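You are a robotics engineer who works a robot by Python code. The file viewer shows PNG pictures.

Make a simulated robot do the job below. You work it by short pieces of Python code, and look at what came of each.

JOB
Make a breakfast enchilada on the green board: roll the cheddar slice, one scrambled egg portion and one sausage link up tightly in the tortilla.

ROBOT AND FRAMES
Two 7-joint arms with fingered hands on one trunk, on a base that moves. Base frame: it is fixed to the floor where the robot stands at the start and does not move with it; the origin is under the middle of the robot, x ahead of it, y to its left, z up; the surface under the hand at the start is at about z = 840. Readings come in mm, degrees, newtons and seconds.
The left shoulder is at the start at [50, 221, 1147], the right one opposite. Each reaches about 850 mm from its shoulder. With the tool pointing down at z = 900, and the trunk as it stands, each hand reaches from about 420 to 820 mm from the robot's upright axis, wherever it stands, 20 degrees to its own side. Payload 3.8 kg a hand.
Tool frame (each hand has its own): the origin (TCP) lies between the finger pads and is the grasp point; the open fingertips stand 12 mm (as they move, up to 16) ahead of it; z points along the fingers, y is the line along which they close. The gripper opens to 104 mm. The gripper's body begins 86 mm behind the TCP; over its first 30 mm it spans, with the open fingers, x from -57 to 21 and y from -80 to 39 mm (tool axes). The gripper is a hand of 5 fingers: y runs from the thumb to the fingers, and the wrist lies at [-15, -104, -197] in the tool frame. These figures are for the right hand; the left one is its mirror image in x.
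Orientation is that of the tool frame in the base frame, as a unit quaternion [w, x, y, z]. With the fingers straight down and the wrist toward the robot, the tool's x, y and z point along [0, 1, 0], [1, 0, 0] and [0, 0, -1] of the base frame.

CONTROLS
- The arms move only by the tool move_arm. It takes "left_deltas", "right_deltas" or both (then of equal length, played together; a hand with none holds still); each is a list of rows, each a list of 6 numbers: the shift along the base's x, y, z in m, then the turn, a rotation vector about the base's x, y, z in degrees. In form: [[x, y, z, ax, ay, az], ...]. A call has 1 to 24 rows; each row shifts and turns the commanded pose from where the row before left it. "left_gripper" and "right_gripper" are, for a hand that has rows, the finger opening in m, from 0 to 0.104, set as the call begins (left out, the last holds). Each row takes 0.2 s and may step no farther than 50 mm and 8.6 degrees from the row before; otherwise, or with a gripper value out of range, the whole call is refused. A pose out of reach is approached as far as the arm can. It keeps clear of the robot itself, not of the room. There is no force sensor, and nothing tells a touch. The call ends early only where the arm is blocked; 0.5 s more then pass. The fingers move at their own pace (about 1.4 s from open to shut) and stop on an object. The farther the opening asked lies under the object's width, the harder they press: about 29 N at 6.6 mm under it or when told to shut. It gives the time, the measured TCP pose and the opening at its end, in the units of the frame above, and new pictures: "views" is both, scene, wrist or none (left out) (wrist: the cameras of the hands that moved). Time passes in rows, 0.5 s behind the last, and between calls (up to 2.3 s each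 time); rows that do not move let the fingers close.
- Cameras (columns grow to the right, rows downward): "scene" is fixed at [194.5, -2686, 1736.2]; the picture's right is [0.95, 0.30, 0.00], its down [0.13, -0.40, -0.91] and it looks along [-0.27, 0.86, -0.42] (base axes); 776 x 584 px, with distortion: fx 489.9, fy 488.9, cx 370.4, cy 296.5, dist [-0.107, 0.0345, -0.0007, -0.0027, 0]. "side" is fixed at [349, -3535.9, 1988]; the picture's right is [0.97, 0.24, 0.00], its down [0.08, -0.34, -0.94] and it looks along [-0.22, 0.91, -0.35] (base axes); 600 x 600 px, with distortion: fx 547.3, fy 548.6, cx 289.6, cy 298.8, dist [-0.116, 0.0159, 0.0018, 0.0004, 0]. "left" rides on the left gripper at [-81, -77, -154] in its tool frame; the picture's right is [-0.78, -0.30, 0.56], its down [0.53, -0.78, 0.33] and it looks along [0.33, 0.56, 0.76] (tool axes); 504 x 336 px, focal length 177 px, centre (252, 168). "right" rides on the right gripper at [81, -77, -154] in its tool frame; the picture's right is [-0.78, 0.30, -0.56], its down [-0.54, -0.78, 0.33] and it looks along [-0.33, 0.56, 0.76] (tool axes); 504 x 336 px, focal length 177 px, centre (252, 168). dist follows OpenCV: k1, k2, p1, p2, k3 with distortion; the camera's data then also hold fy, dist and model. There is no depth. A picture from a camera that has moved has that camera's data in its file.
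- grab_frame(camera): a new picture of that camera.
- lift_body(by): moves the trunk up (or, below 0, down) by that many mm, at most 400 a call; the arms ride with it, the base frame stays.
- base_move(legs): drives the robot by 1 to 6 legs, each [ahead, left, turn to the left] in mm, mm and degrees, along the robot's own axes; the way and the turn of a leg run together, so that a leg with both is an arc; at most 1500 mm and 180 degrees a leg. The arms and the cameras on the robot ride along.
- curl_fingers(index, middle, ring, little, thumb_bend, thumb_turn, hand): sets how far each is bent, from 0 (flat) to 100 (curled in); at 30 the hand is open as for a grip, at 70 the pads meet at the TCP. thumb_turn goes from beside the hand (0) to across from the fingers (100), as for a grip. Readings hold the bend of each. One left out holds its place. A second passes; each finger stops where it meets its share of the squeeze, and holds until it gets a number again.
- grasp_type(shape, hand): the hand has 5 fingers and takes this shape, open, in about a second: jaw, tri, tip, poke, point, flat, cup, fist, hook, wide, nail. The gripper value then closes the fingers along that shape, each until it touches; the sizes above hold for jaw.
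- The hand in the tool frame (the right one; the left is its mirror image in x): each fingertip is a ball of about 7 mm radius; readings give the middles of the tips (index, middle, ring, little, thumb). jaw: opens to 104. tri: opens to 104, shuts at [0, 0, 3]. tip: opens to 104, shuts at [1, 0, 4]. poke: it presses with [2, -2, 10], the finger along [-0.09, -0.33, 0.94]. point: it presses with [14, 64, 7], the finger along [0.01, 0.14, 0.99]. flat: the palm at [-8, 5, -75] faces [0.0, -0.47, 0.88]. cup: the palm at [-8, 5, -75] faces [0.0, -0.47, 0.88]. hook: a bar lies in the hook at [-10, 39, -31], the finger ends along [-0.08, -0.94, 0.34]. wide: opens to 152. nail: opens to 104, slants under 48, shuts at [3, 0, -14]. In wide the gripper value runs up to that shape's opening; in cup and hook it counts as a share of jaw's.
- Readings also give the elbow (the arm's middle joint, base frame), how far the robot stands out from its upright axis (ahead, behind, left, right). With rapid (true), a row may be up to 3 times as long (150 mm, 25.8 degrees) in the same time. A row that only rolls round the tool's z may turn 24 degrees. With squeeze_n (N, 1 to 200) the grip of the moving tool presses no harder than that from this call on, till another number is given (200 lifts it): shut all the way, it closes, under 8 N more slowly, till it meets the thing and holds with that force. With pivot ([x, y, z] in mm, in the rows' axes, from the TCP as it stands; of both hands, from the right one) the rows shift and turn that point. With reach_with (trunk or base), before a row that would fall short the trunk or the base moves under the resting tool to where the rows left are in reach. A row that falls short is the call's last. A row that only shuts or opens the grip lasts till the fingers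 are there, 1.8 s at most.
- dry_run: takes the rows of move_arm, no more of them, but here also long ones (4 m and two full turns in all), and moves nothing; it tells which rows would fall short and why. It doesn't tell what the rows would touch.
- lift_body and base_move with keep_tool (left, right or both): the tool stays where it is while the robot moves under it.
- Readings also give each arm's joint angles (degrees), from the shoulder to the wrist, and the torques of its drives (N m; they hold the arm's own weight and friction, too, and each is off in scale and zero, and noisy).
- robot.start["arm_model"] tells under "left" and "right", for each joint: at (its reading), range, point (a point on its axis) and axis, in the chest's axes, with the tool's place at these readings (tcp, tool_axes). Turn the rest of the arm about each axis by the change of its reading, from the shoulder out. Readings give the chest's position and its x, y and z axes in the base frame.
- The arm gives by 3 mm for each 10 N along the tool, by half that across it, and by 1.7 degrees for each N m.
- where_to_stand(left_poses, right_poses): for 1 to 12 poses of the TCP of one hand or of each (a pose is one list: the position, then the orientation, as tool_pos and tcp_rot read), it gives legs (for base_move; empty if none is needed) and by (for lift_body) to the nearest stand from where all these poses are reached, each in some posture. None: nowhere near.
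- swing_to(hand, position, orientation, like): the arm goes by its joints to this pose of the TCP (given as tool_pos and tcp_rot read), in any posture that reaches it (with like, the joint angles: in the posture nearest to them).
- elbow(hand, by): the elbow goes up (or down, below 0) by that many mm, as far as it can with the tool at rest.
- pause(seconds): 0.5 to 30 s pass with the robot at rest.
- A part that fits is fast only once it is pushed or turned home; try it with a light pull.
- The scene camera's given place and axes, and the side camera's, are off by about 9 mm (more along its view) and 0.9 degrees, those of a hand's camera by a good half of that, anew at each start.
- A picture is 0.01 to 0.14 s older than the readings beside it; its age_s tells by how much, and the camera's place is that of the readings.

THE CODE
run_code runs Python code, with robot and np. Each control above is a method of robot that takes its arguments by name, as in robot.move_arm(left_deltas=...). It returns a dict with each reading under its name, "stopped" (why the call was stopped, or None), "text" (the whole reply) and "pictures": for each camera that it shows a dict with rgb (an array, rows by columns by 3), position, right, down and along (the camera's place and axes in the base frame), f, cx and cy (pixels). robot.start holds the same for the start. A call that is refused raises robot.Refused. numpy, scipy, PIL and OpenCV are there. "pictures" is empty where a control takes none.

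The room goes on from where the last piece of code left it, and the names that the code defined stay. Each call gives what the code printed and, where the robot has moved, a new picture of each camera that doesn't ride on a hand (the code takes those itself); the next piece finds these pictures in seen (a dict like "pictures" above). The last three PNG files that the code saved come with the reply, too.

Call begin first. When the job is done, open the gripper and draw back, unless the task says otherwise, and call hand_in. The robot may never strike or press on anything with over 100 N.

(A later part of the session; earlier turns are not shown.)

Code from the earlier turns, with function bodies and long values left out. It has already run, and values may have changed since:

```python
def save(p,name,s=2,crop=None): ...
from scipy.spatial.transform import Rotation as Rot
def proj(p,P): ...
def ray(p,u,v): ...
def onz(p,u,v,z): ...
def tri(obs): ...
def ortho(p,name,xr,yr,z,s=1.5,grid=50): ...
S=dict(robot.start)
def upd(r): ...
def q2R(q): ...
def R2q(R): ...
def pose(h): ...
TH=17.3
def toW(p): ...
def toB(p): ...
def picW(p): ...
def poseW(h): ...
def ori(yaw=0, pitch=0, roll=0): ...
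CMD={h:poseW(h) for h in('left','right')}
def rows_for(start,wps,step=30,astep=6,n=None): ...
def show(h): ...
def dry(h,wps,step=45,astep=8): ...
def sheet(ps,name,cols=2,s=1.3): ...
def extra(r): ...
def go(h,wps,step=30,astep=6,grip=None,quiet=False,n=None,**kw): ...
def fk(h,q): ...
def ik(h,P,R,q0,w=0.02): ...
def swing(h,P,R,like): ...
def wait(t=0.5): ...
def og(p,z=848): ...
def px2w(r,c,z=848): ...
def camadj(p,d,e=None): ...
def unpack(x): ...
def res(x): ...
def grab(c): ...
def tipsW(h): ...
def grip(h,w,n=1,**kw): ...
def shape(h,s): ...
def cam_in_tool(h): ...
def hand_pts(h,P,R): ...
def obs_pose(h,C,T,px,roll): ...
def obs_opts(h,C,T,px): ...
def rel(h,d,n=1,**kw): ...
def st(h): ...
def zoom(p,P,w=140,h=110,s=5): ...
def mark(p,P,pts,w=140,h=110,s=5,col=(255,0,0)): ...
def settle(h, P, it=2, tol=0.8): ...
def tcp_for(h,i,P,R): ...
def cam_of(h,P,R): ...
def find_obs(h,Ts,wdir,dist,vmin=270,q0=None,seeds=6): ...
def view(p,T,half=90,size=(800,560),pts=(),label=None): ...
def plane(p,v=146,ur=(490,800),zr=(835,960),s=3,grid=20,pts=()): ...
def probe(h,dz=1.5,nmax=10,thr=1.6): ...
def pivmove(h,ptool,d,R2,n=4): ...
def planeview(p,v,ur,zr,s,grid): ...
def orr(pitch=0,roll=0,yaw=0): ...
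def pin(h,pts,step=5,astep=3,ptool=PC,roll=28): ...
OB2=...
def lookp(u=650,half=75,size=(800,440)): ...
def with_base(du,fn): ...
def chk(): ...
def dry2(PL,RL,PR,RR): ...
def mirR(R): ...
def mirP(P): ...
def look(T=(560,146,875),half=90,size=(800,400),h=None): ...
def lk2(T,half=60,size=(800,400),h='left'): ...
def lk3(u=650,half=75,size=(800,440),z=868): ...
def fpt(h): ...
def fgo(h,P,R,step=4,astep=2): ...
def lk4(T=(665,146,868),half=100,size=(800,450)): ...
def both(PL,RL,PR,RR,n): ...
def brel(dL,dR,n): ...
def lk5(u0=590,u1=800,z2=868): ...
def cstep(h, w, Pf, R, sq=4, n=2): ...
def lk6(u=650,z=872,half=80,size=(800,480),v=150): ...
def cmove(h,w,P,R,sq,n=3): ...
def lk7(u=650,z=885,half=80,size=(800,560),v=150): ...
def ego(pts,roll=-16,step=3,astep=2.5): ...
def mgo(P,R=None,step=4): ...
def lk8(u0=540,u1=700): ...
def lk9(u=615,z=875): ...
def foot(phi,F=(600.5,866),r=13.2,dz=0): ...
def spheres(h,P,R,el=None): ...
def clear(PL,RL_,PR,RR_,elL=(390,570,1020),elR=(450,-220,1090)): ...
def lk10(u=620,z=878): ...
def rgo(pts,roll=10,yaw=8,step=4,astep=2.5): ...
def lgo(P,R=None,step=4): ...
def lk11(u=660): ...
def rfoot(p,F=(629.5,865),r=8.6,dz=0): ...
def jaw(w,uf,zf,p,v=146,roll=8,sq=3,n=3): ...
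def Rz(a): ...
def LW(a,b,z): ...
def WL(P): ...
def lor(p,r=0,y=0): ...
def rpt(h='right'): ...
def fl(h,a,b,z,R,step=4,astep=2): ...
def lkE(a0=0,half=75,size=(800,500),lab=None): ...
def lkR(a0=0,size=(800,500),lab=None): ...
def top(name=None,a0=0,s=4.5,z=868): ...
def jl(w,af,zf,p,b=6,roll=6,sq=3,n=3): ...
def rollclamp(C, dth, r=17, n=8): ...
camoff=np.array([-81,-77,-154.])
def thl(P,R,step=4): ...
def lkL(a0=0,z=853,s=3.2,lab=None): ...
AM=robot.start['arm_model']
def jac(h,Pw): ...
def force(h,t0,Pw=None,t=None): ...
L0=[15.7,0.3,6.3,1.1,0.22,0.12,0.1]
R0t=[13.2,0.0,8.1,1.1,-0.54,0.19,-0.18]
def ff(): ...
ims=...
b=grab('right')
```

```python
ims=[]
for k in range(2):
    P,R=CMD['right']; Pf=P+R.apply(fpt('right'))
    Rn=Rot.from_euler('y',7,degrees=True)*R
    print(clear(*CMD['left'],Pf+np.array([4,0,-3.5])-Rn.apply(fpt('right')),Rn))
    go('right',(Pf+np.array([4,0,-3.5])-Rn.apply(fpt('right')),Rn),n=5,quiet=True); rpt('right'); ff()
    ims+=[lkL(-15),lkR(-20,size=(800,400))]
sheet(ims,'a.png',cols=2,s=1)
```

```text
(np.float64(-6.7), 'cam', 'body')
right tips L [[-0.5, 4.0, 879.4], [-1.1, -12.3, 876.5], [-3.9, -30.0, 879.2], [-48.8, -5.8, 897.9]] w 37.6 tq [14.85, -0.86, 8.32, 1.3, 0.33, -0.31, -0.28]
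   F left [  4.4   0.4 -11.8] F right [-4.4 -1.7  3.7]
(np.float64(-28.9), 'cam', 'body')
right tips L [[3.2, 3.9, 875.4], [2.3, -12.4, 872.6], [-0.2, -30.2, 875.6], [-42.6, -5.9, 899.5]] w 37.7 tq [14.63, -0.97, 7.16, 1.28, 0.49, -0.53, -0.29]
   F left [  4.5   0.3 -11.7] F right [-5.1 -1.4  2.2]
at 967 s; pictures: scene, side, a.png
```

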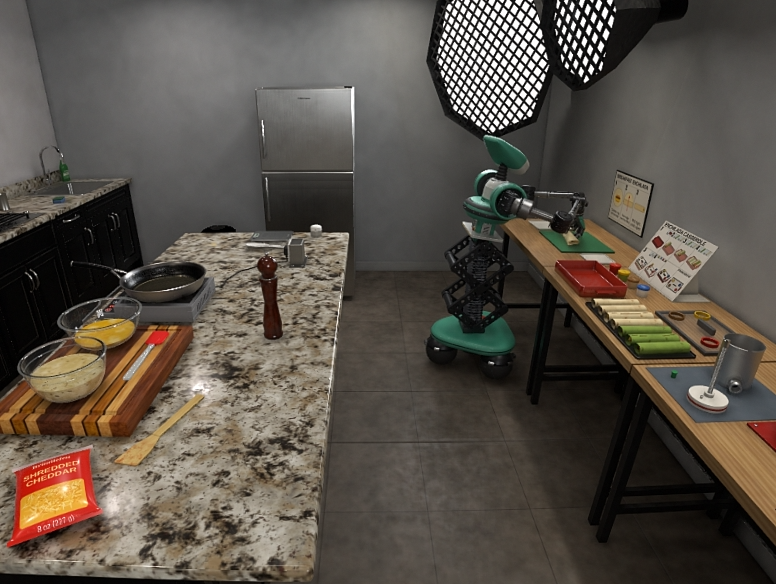

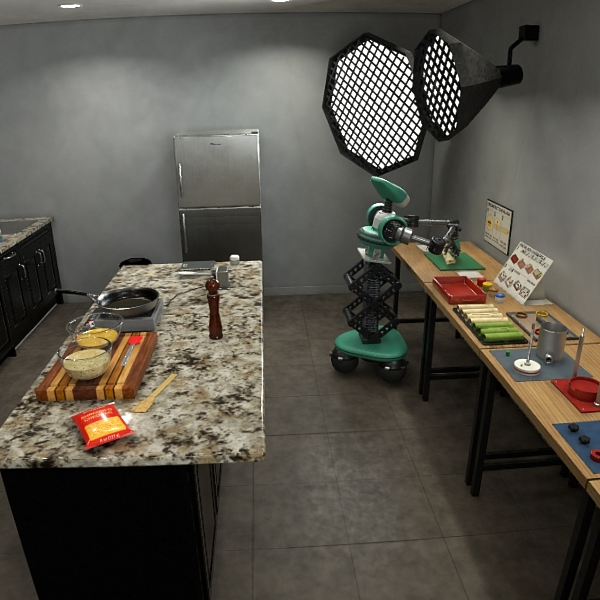

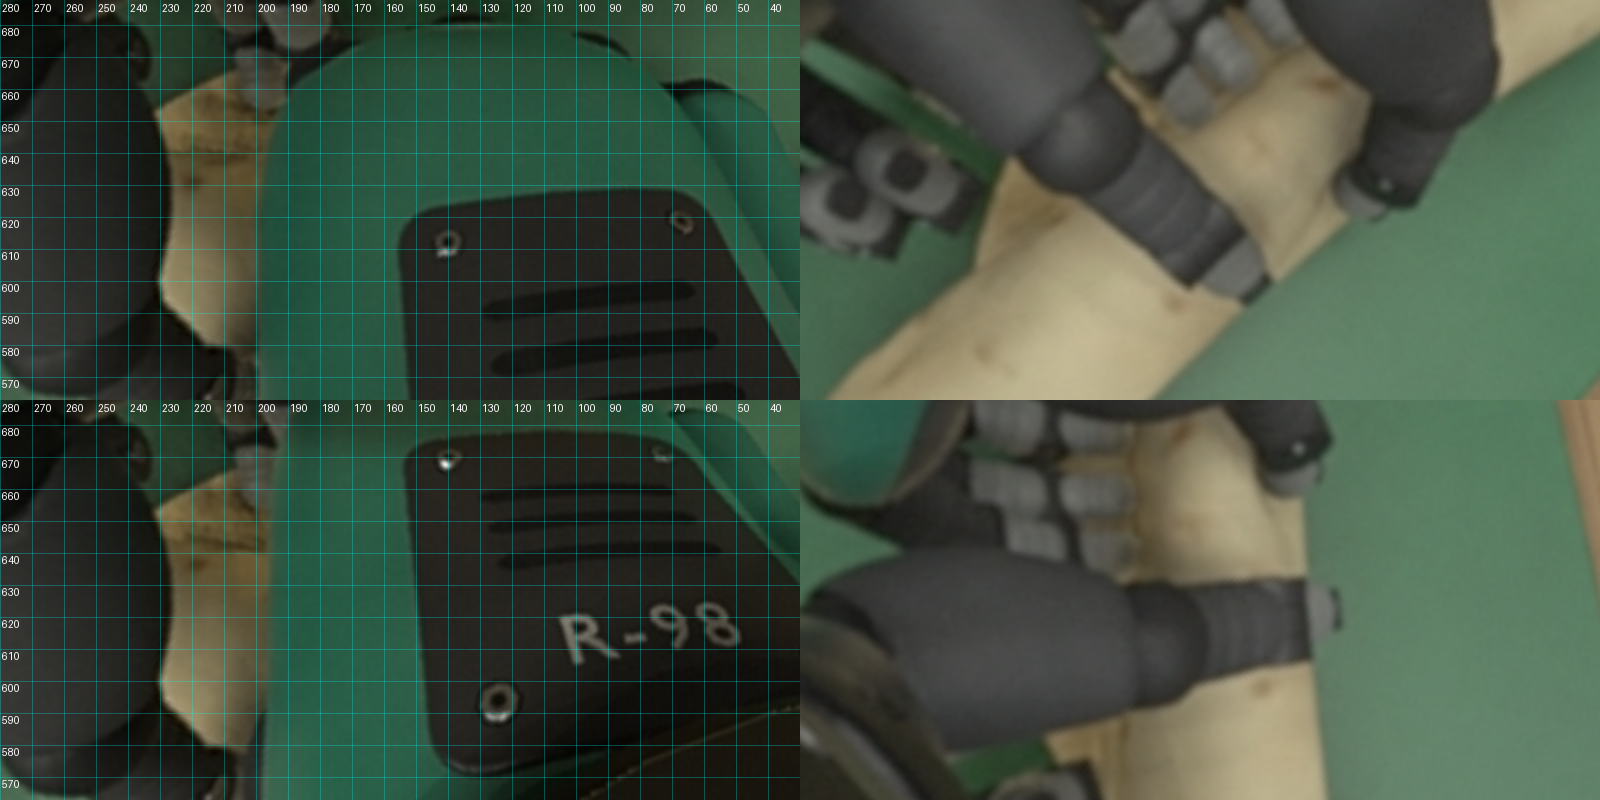

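```python
P,R=CMD['right']; Pf=P+R.apply(fpt('right'))
Rn=Rot.from_euler('y',-12,degrees=True)*R
Pn=Pf+np.array([0,0,0])-Rn.apply(fpt('right'))
print(clear(*CMD['left'],Pn,Rn))
go('right',(Pn,Rn),n=6,quiet=True); rpt('right'); ff()
sheet([lkL(-15),lkR(-20,size=(800,400))],'a.png',cols=2,s=1)
```

```text
(np.float64(3.6), 'cam', 'body')
right tips L [[-1.1, 4.5, 878.4], [-0.5, -12.8, 876.2], [-2.6, -30.0, 876.7], [-50.6, -4.8, 892.6]] w 37.5 tq [12.07, 1.25, 6.21, 0.1, -0.28, -0.38, -0.31]
   F left [  3.5   0.4 -12.1] F right [-1.2 -1.7 -3.3]
at 969 s; pictures: scene, side, a.png
```

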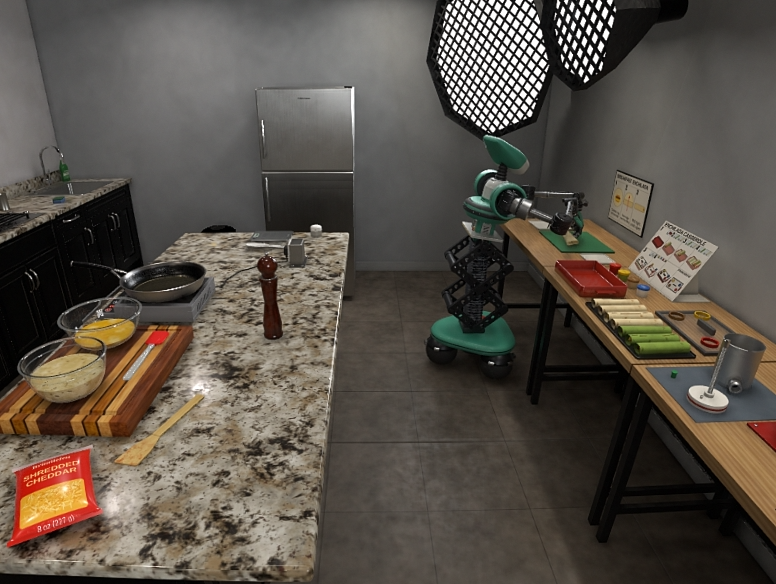

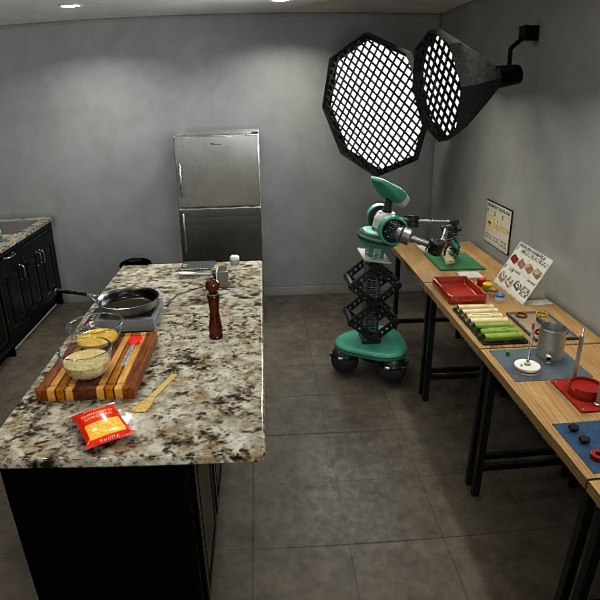

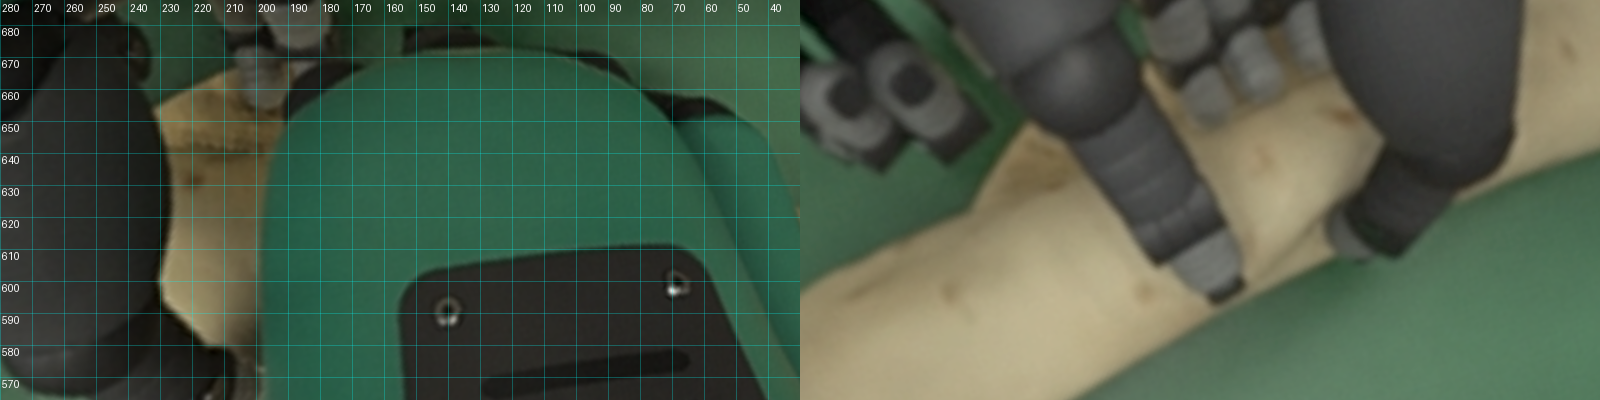

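```python
def safe_go(h,P,R,m=0,**kw):
    o='right' if h=='left' else 'left'
    P0,R0_=CMD[h]; c=[]
    for t in np.linspace(0.25,1,4):
        Pt=P0+(np.array(P,float)-P0)*t; Rt_=Rot.from_rotvec((R*R0_.inv()).as_rotvec()*t)*R0_
        c.append((clear(Pt,Rt_,*CMD[o]) if h=='left' else clear(*CMD[o],Pt,Rt_))[0])
    if min(c)<m: raise RuntimeError(f'too close {c}')
    go(h,(np.array(P,float),R),quiet=True,**kw)
P,R=CMD['left']
safe_go('left',P+[2,2,9],R,step=3)
safe_go('left',P+[18,25,45],R,step=12)
safe_go('left',(710,270,955),orr(-42,-25))
ims=[lkL(-15),lkR(-20,size=(800,400))]
shape('left','fist')
safe_go('left',(745,310,950),OB2[1])
safe_go('left',(762,310,897),OB2[1])
rpt()
ims+=[lkE(-20,half=85,size=(800,400))]
sheet(ims,'a.png',cols=2,s=1)
```

```text
right tips L [[0.8, 4.4, 877.6], [1.3, -12.8, 875.5], [-0.7, -30.0, 876.0], [-48.7, -5.8, 891.8]] w 37.4 tq [11.99, 0.19, 6.03, 0.07, -0.28, -0.17, -0.28]
at 980 s; pictures: scene, side, a.png
```

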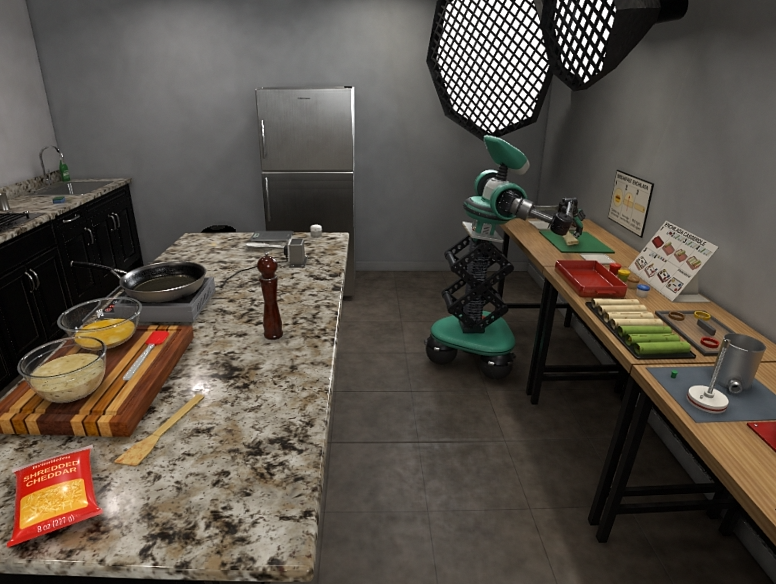

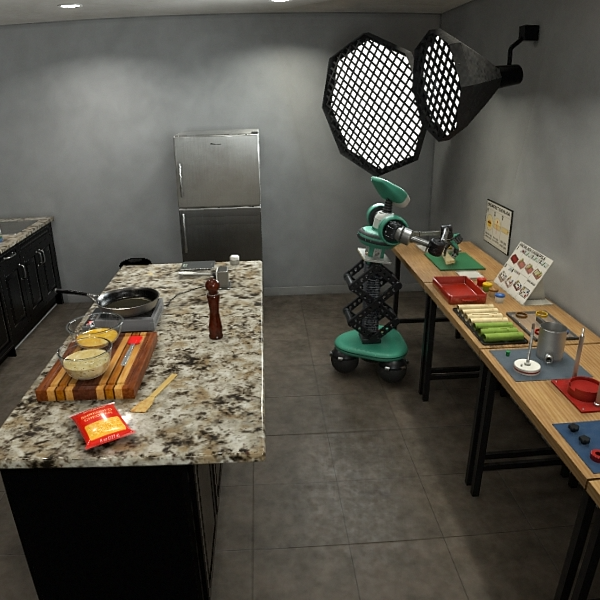

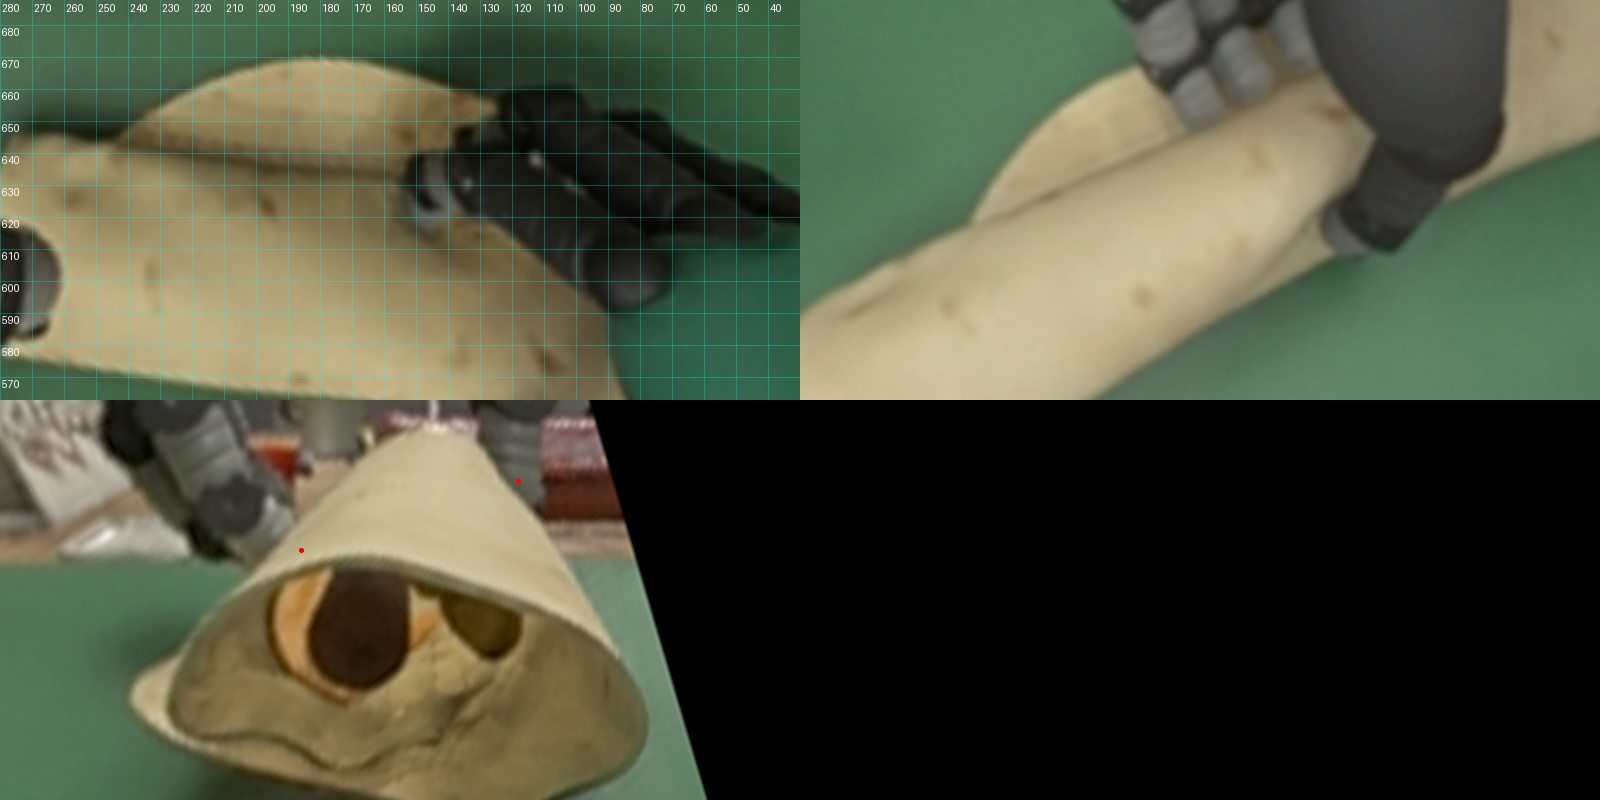

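```python
Rr=CMD['right'][1]
Pf=CMD['right'][0]+Rr.apply(fpt('right')); print(np.round(WL(Pf),1))
ims=[lkE(-20,half=85,size=(800,560),lab='clamped')]
for w,d in ((46,2),(66,9)):
    cstep('right',w,Pf+np.array([d,0,1]),Rr,sq=3,n=4)
rel('right',(5,0,45),n=4)
ims+=[lkE(-20,half=85,size=(800,560),lab='free')]
go('right',((625,55,965),orr(-30,8)),quiet=True)
sheet(ims,'b.png',cols=2,s=1)
top('a.png',a0=-20,z=872)
```

```text
[  2.3  -3.4 872.6]
right tips [[643.5, 159.4, 875.7], [644.0, 142.6, 872.4], [585.1, 147.3, 892.2]] w 46.2 tq [14.83, -0.7, 8.82, 1.14, -0.38, 0.31, -0.18]
right tips [[650.0, 162.7, 875.1], [650.9, 145.7, 872.1], [573.3, 147.3, 897.5]] w 68.0 tq [15.19, 0.29, 9.0, 1.05, -0.41, 0.24, -0.16]
cam L [   3.  -41. 1157.]
at 986 s; pictures: scene, side, b.png, a.png
```

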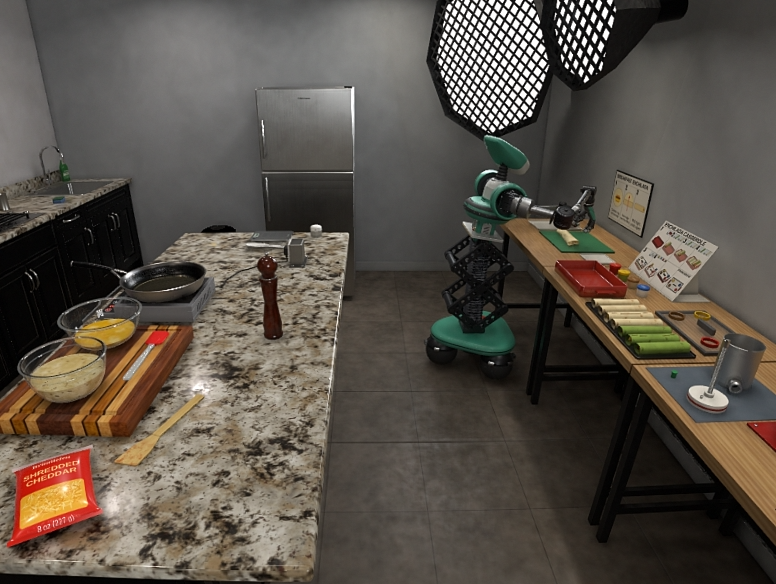

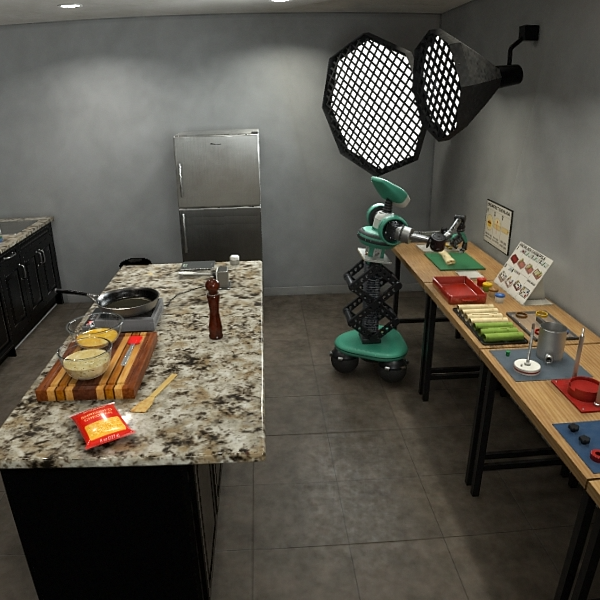

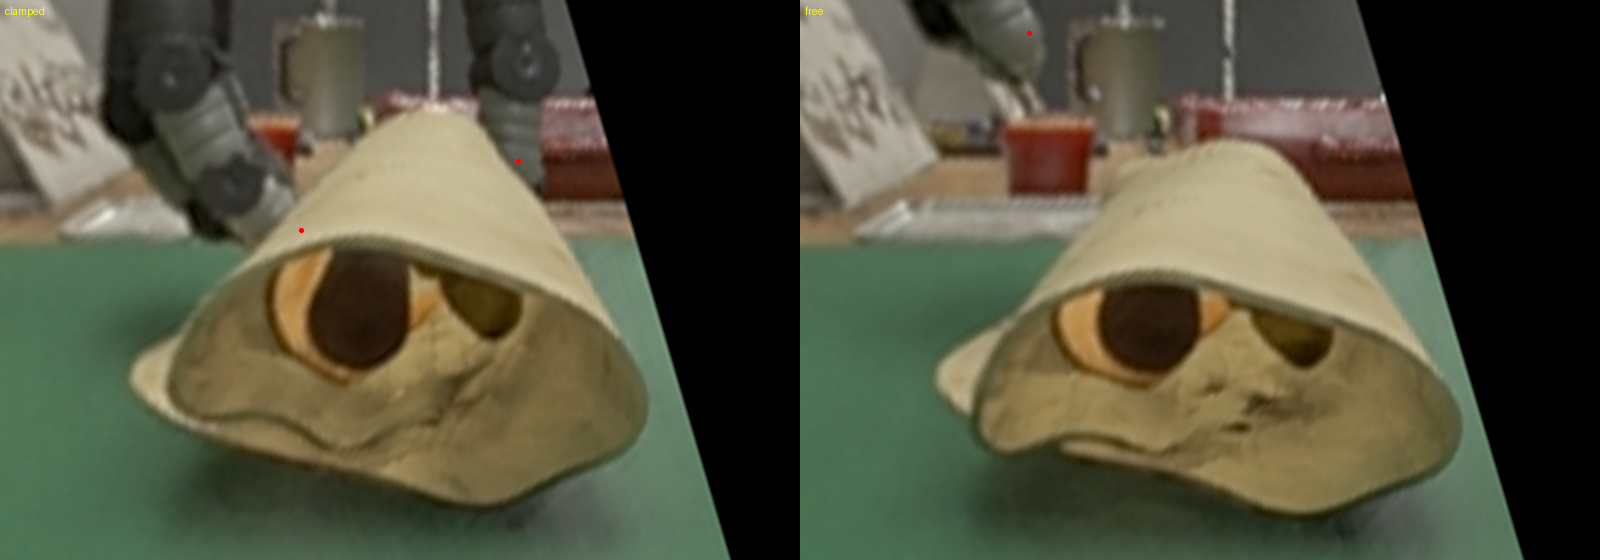

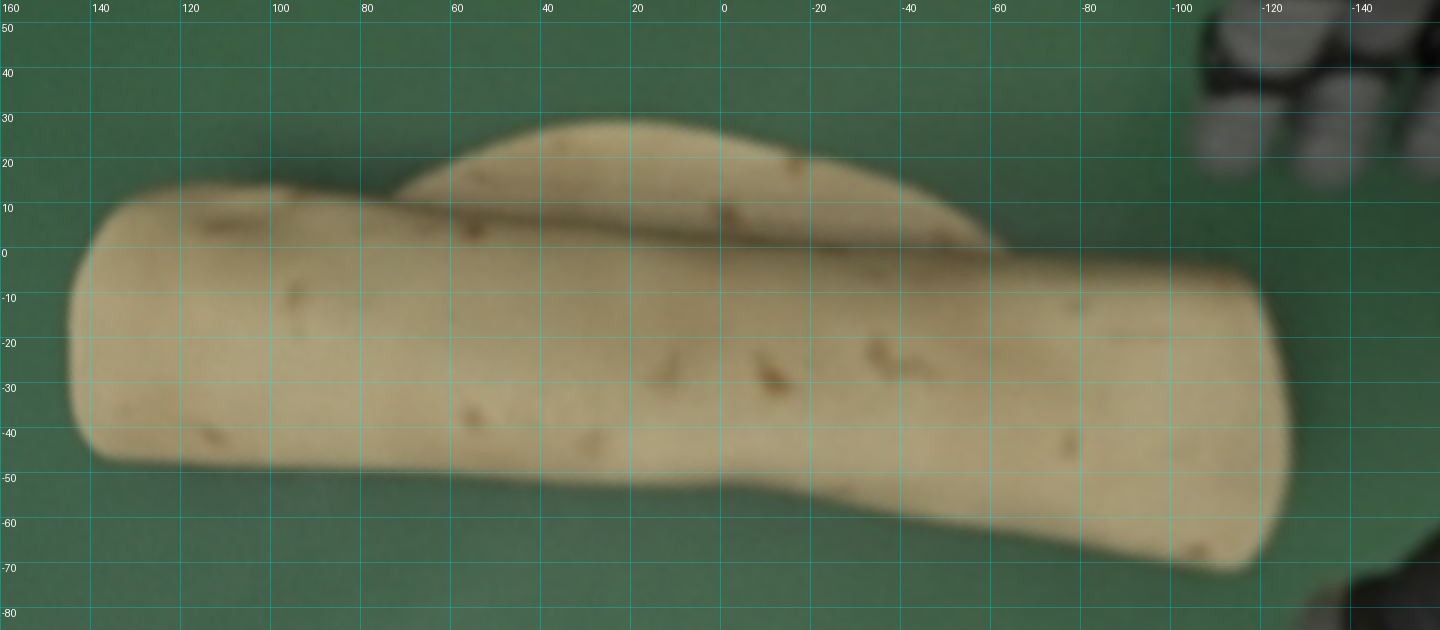

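```python
OL=LW(-26.5,0,0); PSI=-5.1; print(OL)
ROB=Rz(PSI)*OB2[1]
POB=LW(0,292,909)-ROB.apply(camoff); print(np.round(POB))
safe_go('left',POB,ROB)
Rt=lor(-5,4)
grip('right',60)
safe_go('right',LW(5,6,935)-Rt.apply(fpt('right')),Rt)
fl('right',5,6,908,Rt,step=10)
T0r=list(S['right_joint torques'])
ims=[lkE(5,half=85),lkR(5)]
def press(a_,b_,z0,R,Fz=3.5,dz=2,zmin=880):
    z=z0
    while z>=zmin:
        go('right',(LW(a_,b_,z)-R.apply(fpt('right')),R),step=3,quiet=True)
        F=force('right',T0r)
        if -F[2]>=Fz: break
        z-=dz
    print('z',z,'F',F); rpt(); return z
zc=press(5,6,900,Rt)
ims+=[lkE(5,half=85),lkR(5)]
sheet(ims,'a.png',cols=2,s=0.9)
```

```text
[611.5 155.    0. ]
[757. 298. 897.]
right tips L [[5.2, 12.4, 908.5], [5.1, -3.7, 907.7], [6.2, -21.3, 909.9], [-68.7, 7.0, 915.7]] w 60.4 tq [13.34, -0.9, 8.43, 0.12, -0.85, 0.11, -0.21]
z 892 F [-1.7  0.7 -5.9]
right tips L [[4.8, 11.5, 897.4], [6.3, -4.3, 896.9], [5.8, -22.2, 898.9], [-69.2, 6.3, 903.9]] w 60.6 tq [10.09, -0.24, 5.76, 0.54, 0.25, 0.02, -0.21]
at 995 s; pictures: scene, side, a.png
```

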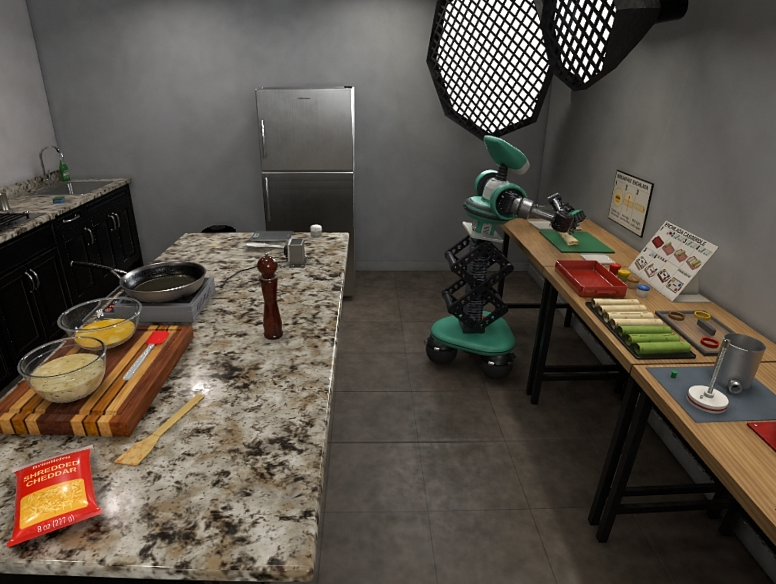

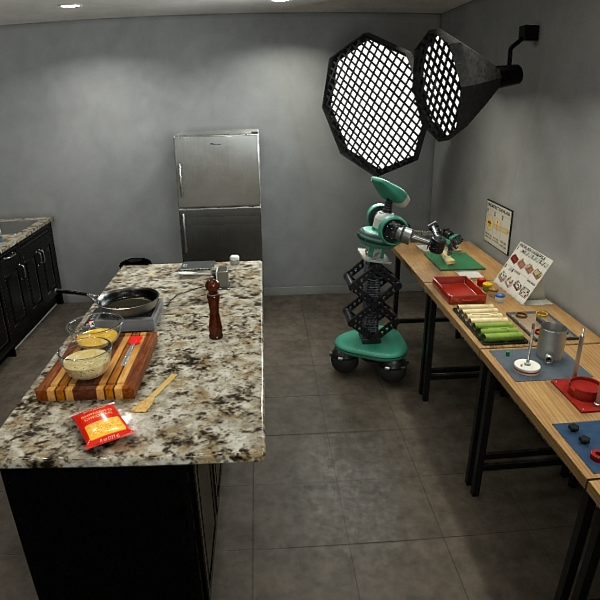

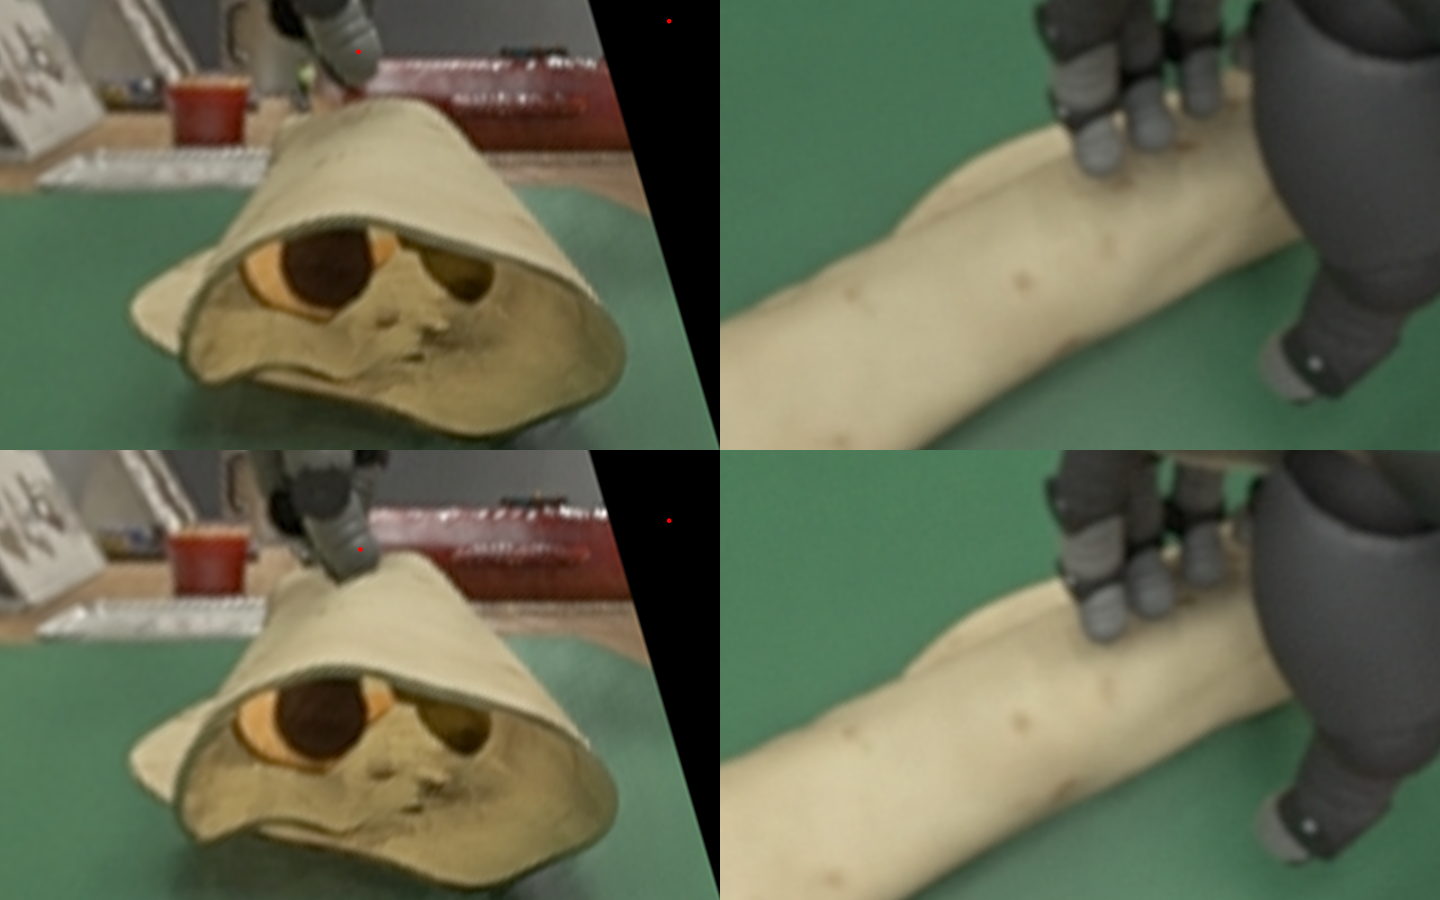

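```python
def stroke(a0,a1,z,R,b_=6,Fz=3.5,da=4,zmin=880,snap=2,view0=10):
    ims=[];k=0
    for a_ in np.arange(a0+np.sign(a1-a0)*da,a1+np.sign(a1-a0)*0.1,np.sign(a1-a0)*da):
        go('right',(LW(a_,b_,z)-R.apply(fpt('right')),R),step=2,quiet=True)
        F=force('right',T0r); t=WL(tipsW('right')[:2].mean(0))
        print(round(a_,1),round(z,1),'tip',np.round(t[[0,2]],1),'F',F)
        z=max(zmin,z+np.clip((-F[2]-Fz)*0.7,-2.5,2.5))
        k+=1
        if k%snap==0: ims.append(lkE(view0,half=85,lab=round(a_)))
    return z,ims
zc,ims=stroke(5,37,893.5,Rt)
sheet(ims,'a.png',cols=2,s=0.9)
```

```text
9.0 893.5 tip [  6.1 896.5] F [-1.6  0.5 -2.5]
13.0 892.8 tip [ 11.8 893.7] F [-0.7 -0.3  0.1]
17.0 890.3 tip [ 17.4 891.4] F [-0.2 -0.1  0.3]
21.0 887.8 tip [ 19.7 889.7] F [-0.2 -0.3 -1.4]
25.0 886.3 tip [ 26.  886.5] F [-1.2 -0.3  2. ]
29.0 883.8 tip [ 28.3 884.5] F [-0.6 -0.3  1.2]
33.0 881.3 tip [ 31.4 883. ] F [0.  0.  0.3]
37.0 880 tip [ 36.4 881.6] F [-0.6 -0.1  1.4]
at 1003 s; pictures: scene, side, a.png
```

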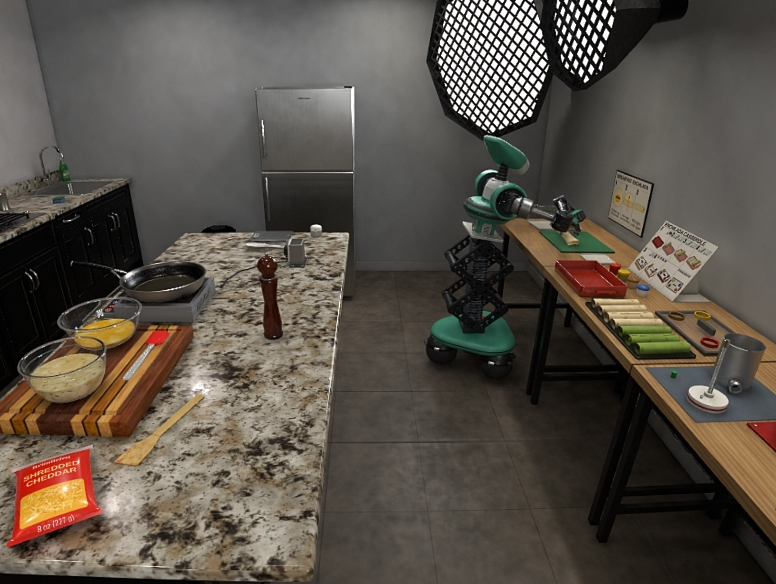

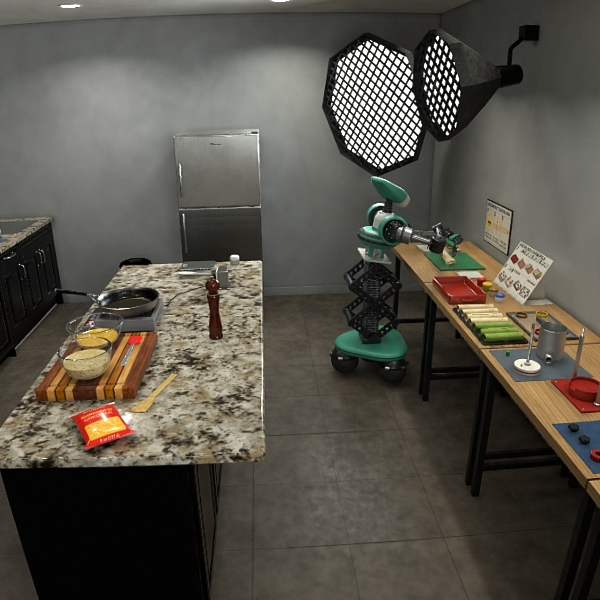

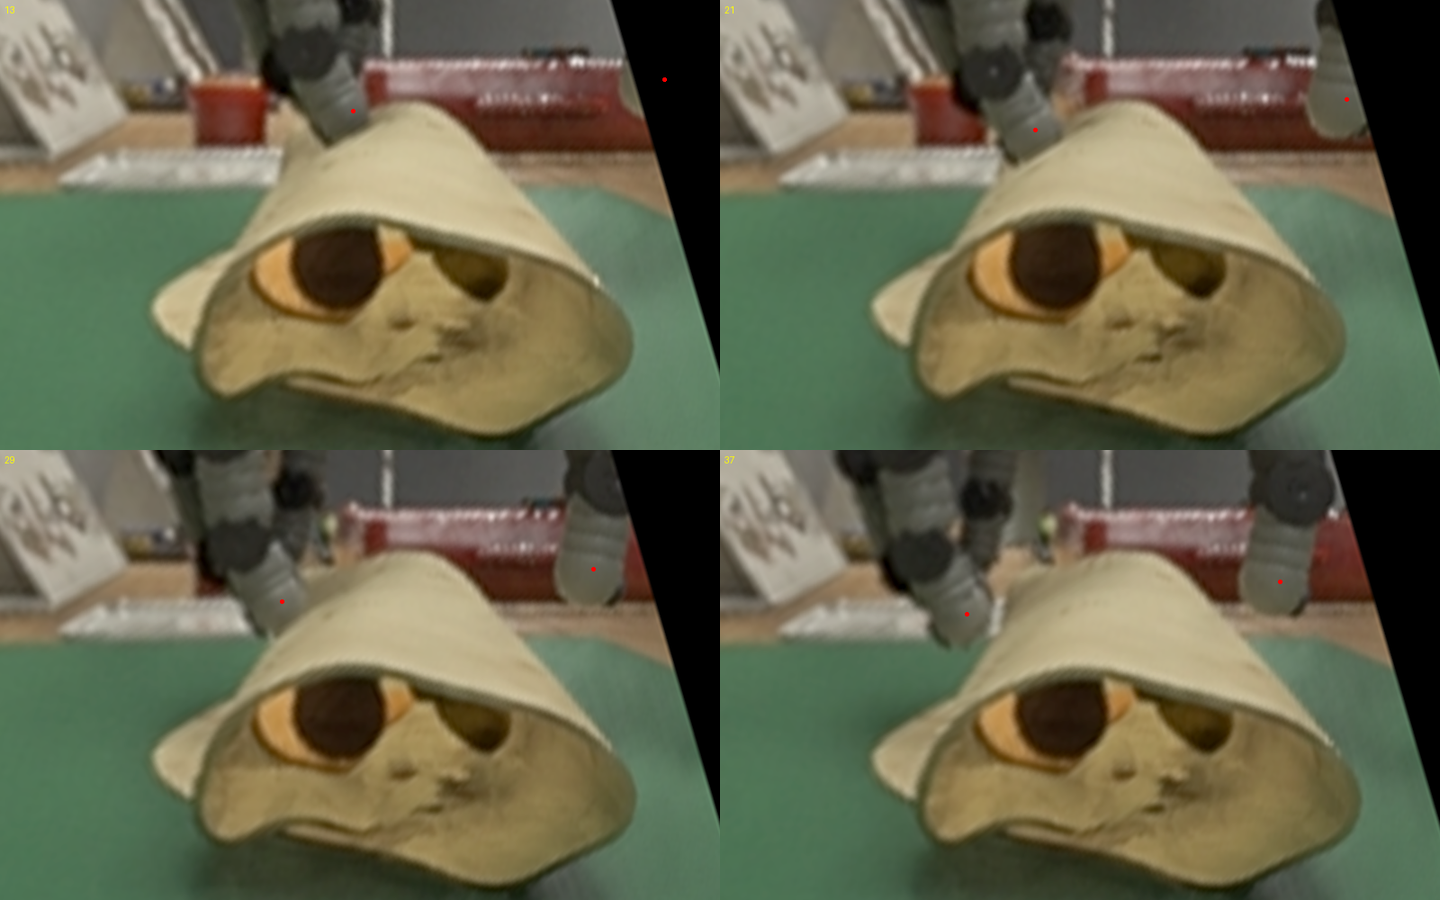

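```python
fl('right',36,6,903,Rt,step=8)
fl('right',16,6,903,Rt,step=8)
def t5(): return S['right_joint torques'][4]
b5=t5(); print('base',b5)
def press5(a_,b_,z0,R,d5=0.7,dz=1.5,zmin=878):
    z=z0
    while z>=zmin:
        go('right',(LW(a_,b_,z)-R.apply(fpt('right')),R),step=3,quiet=True)
        if t5()-b5>=d5: break
        z-=dz
    print('z',z,'d5',round(t5()-b5,2)); rpt(); return z
def stroke5(a0,a1,z,R,b_=6,d5=0.7,da=3,zmin=872,snap=2,view0=10,slope=0.25):
    ims=[];k=0
    for a_ in np.arange(a0+da,a1+0.1,da):
        z-=slope*da
        go('right',(LW(a_,b_,z)-R.apply(fpt('right')),R),step=1.5,quiet=True)
        e=t5()-b5; t=WL(tipsW('right')[:2].mean(0))
        print(round(a_,1),round(z,1),'tip',np.round(t[[0,2]],1),'d5',round(e,2))
        z=max(zmin,z+np.clip((e-d5)*4,-2.5,2.5))
        k+=1
        if k%snap==0: ims.append(lkE(view0,half=85,lab=round(a_)))
        if e<0.15: print('lost contact'); break
    return z,ims
zc=press5(16,6,893,Rt)
i0=lkE(10,half=85,lab='pressed')
zc,ims=stroke5(16,34,zc,Rt)
sheet([i0]+ims,'a.png',cols=2,s=0.9)
```

```text
right tips L [[37.3, 15.1, 905.2], [37.4, -2.1, 903.6], [38.4, -18.6, 906.6], [-36.6, 9.6, 912.3]] w 60.3 tq [14.25, -0.83, 8.7, 0.1, -0.72, -0.02, -0.21]
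right tips L [[15.5, 15.2, 905.2], [15.7, -2.0, 903.6], [16.6, -18.5, 906.6], [-58.4, 9.7, 912.3]] w 60.3 tq [14.47, -0.3, 8.99, 0.04, -0.72, -0.03, -0.21]
base -0.72
z 885.5 d5 0.76
right tips L [[15.7, 13.3, 890.1], [15.4, -3.6, 888.4], [16.7, -20.4, 891.5], [-58.2, 7.9, 896.8]] w 60.2 tq [10.77, 0.53, 5.56, 0.12, 0.04, -0.24, -0.22]
19.0 884.8 tip [ 18.2 888.7] d5 0.57
22.0 883.5 tip [ 20.2 888.7] d5 0.48
25.0 881.8 tip [ 28.2 888.8] d5 0.91
28.0 881.9 tip [ 27.5 887.3] d5 0.63
31.0 880.9 tip [ 32.8 887.3] d5 0.9
34.0 881.0 tip [ 33.6 885.8] d5 1.13
at 1014 s; pictures: scene, side, a.png
```

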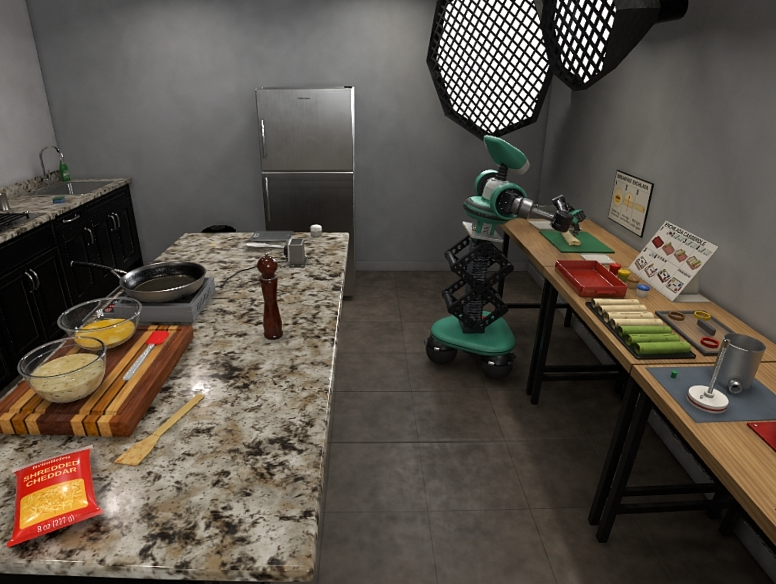

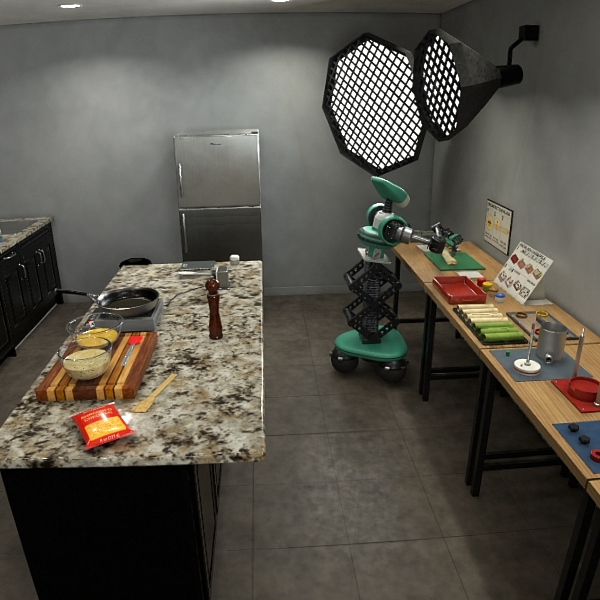

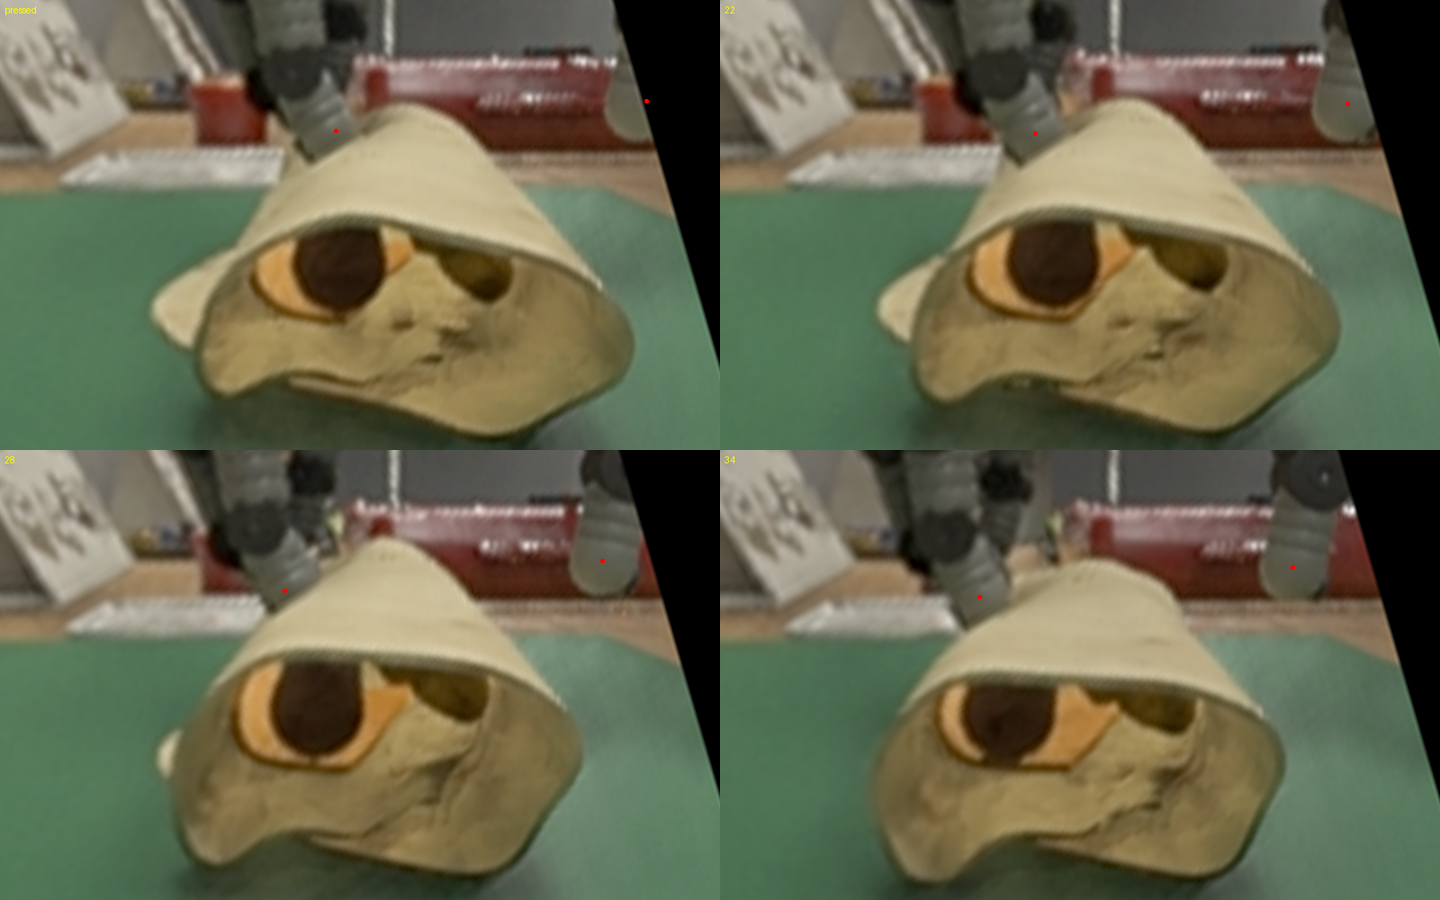

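```python
zc,ims=stroke5(34,46,zc-0.5,Rt,d5=0.8,snap=1,view0=15,slope=0.3)
sheet(ims,'a.png',cols=2,s=0.9)
```

```text
37.0 881.3 tip [ 38.2 885.5] d5 0.36
40.0 878.6 tip [ 41.2 882.3] d5 0.0
lost contact
at 1017 s; pictures: scene, side, a.png
```

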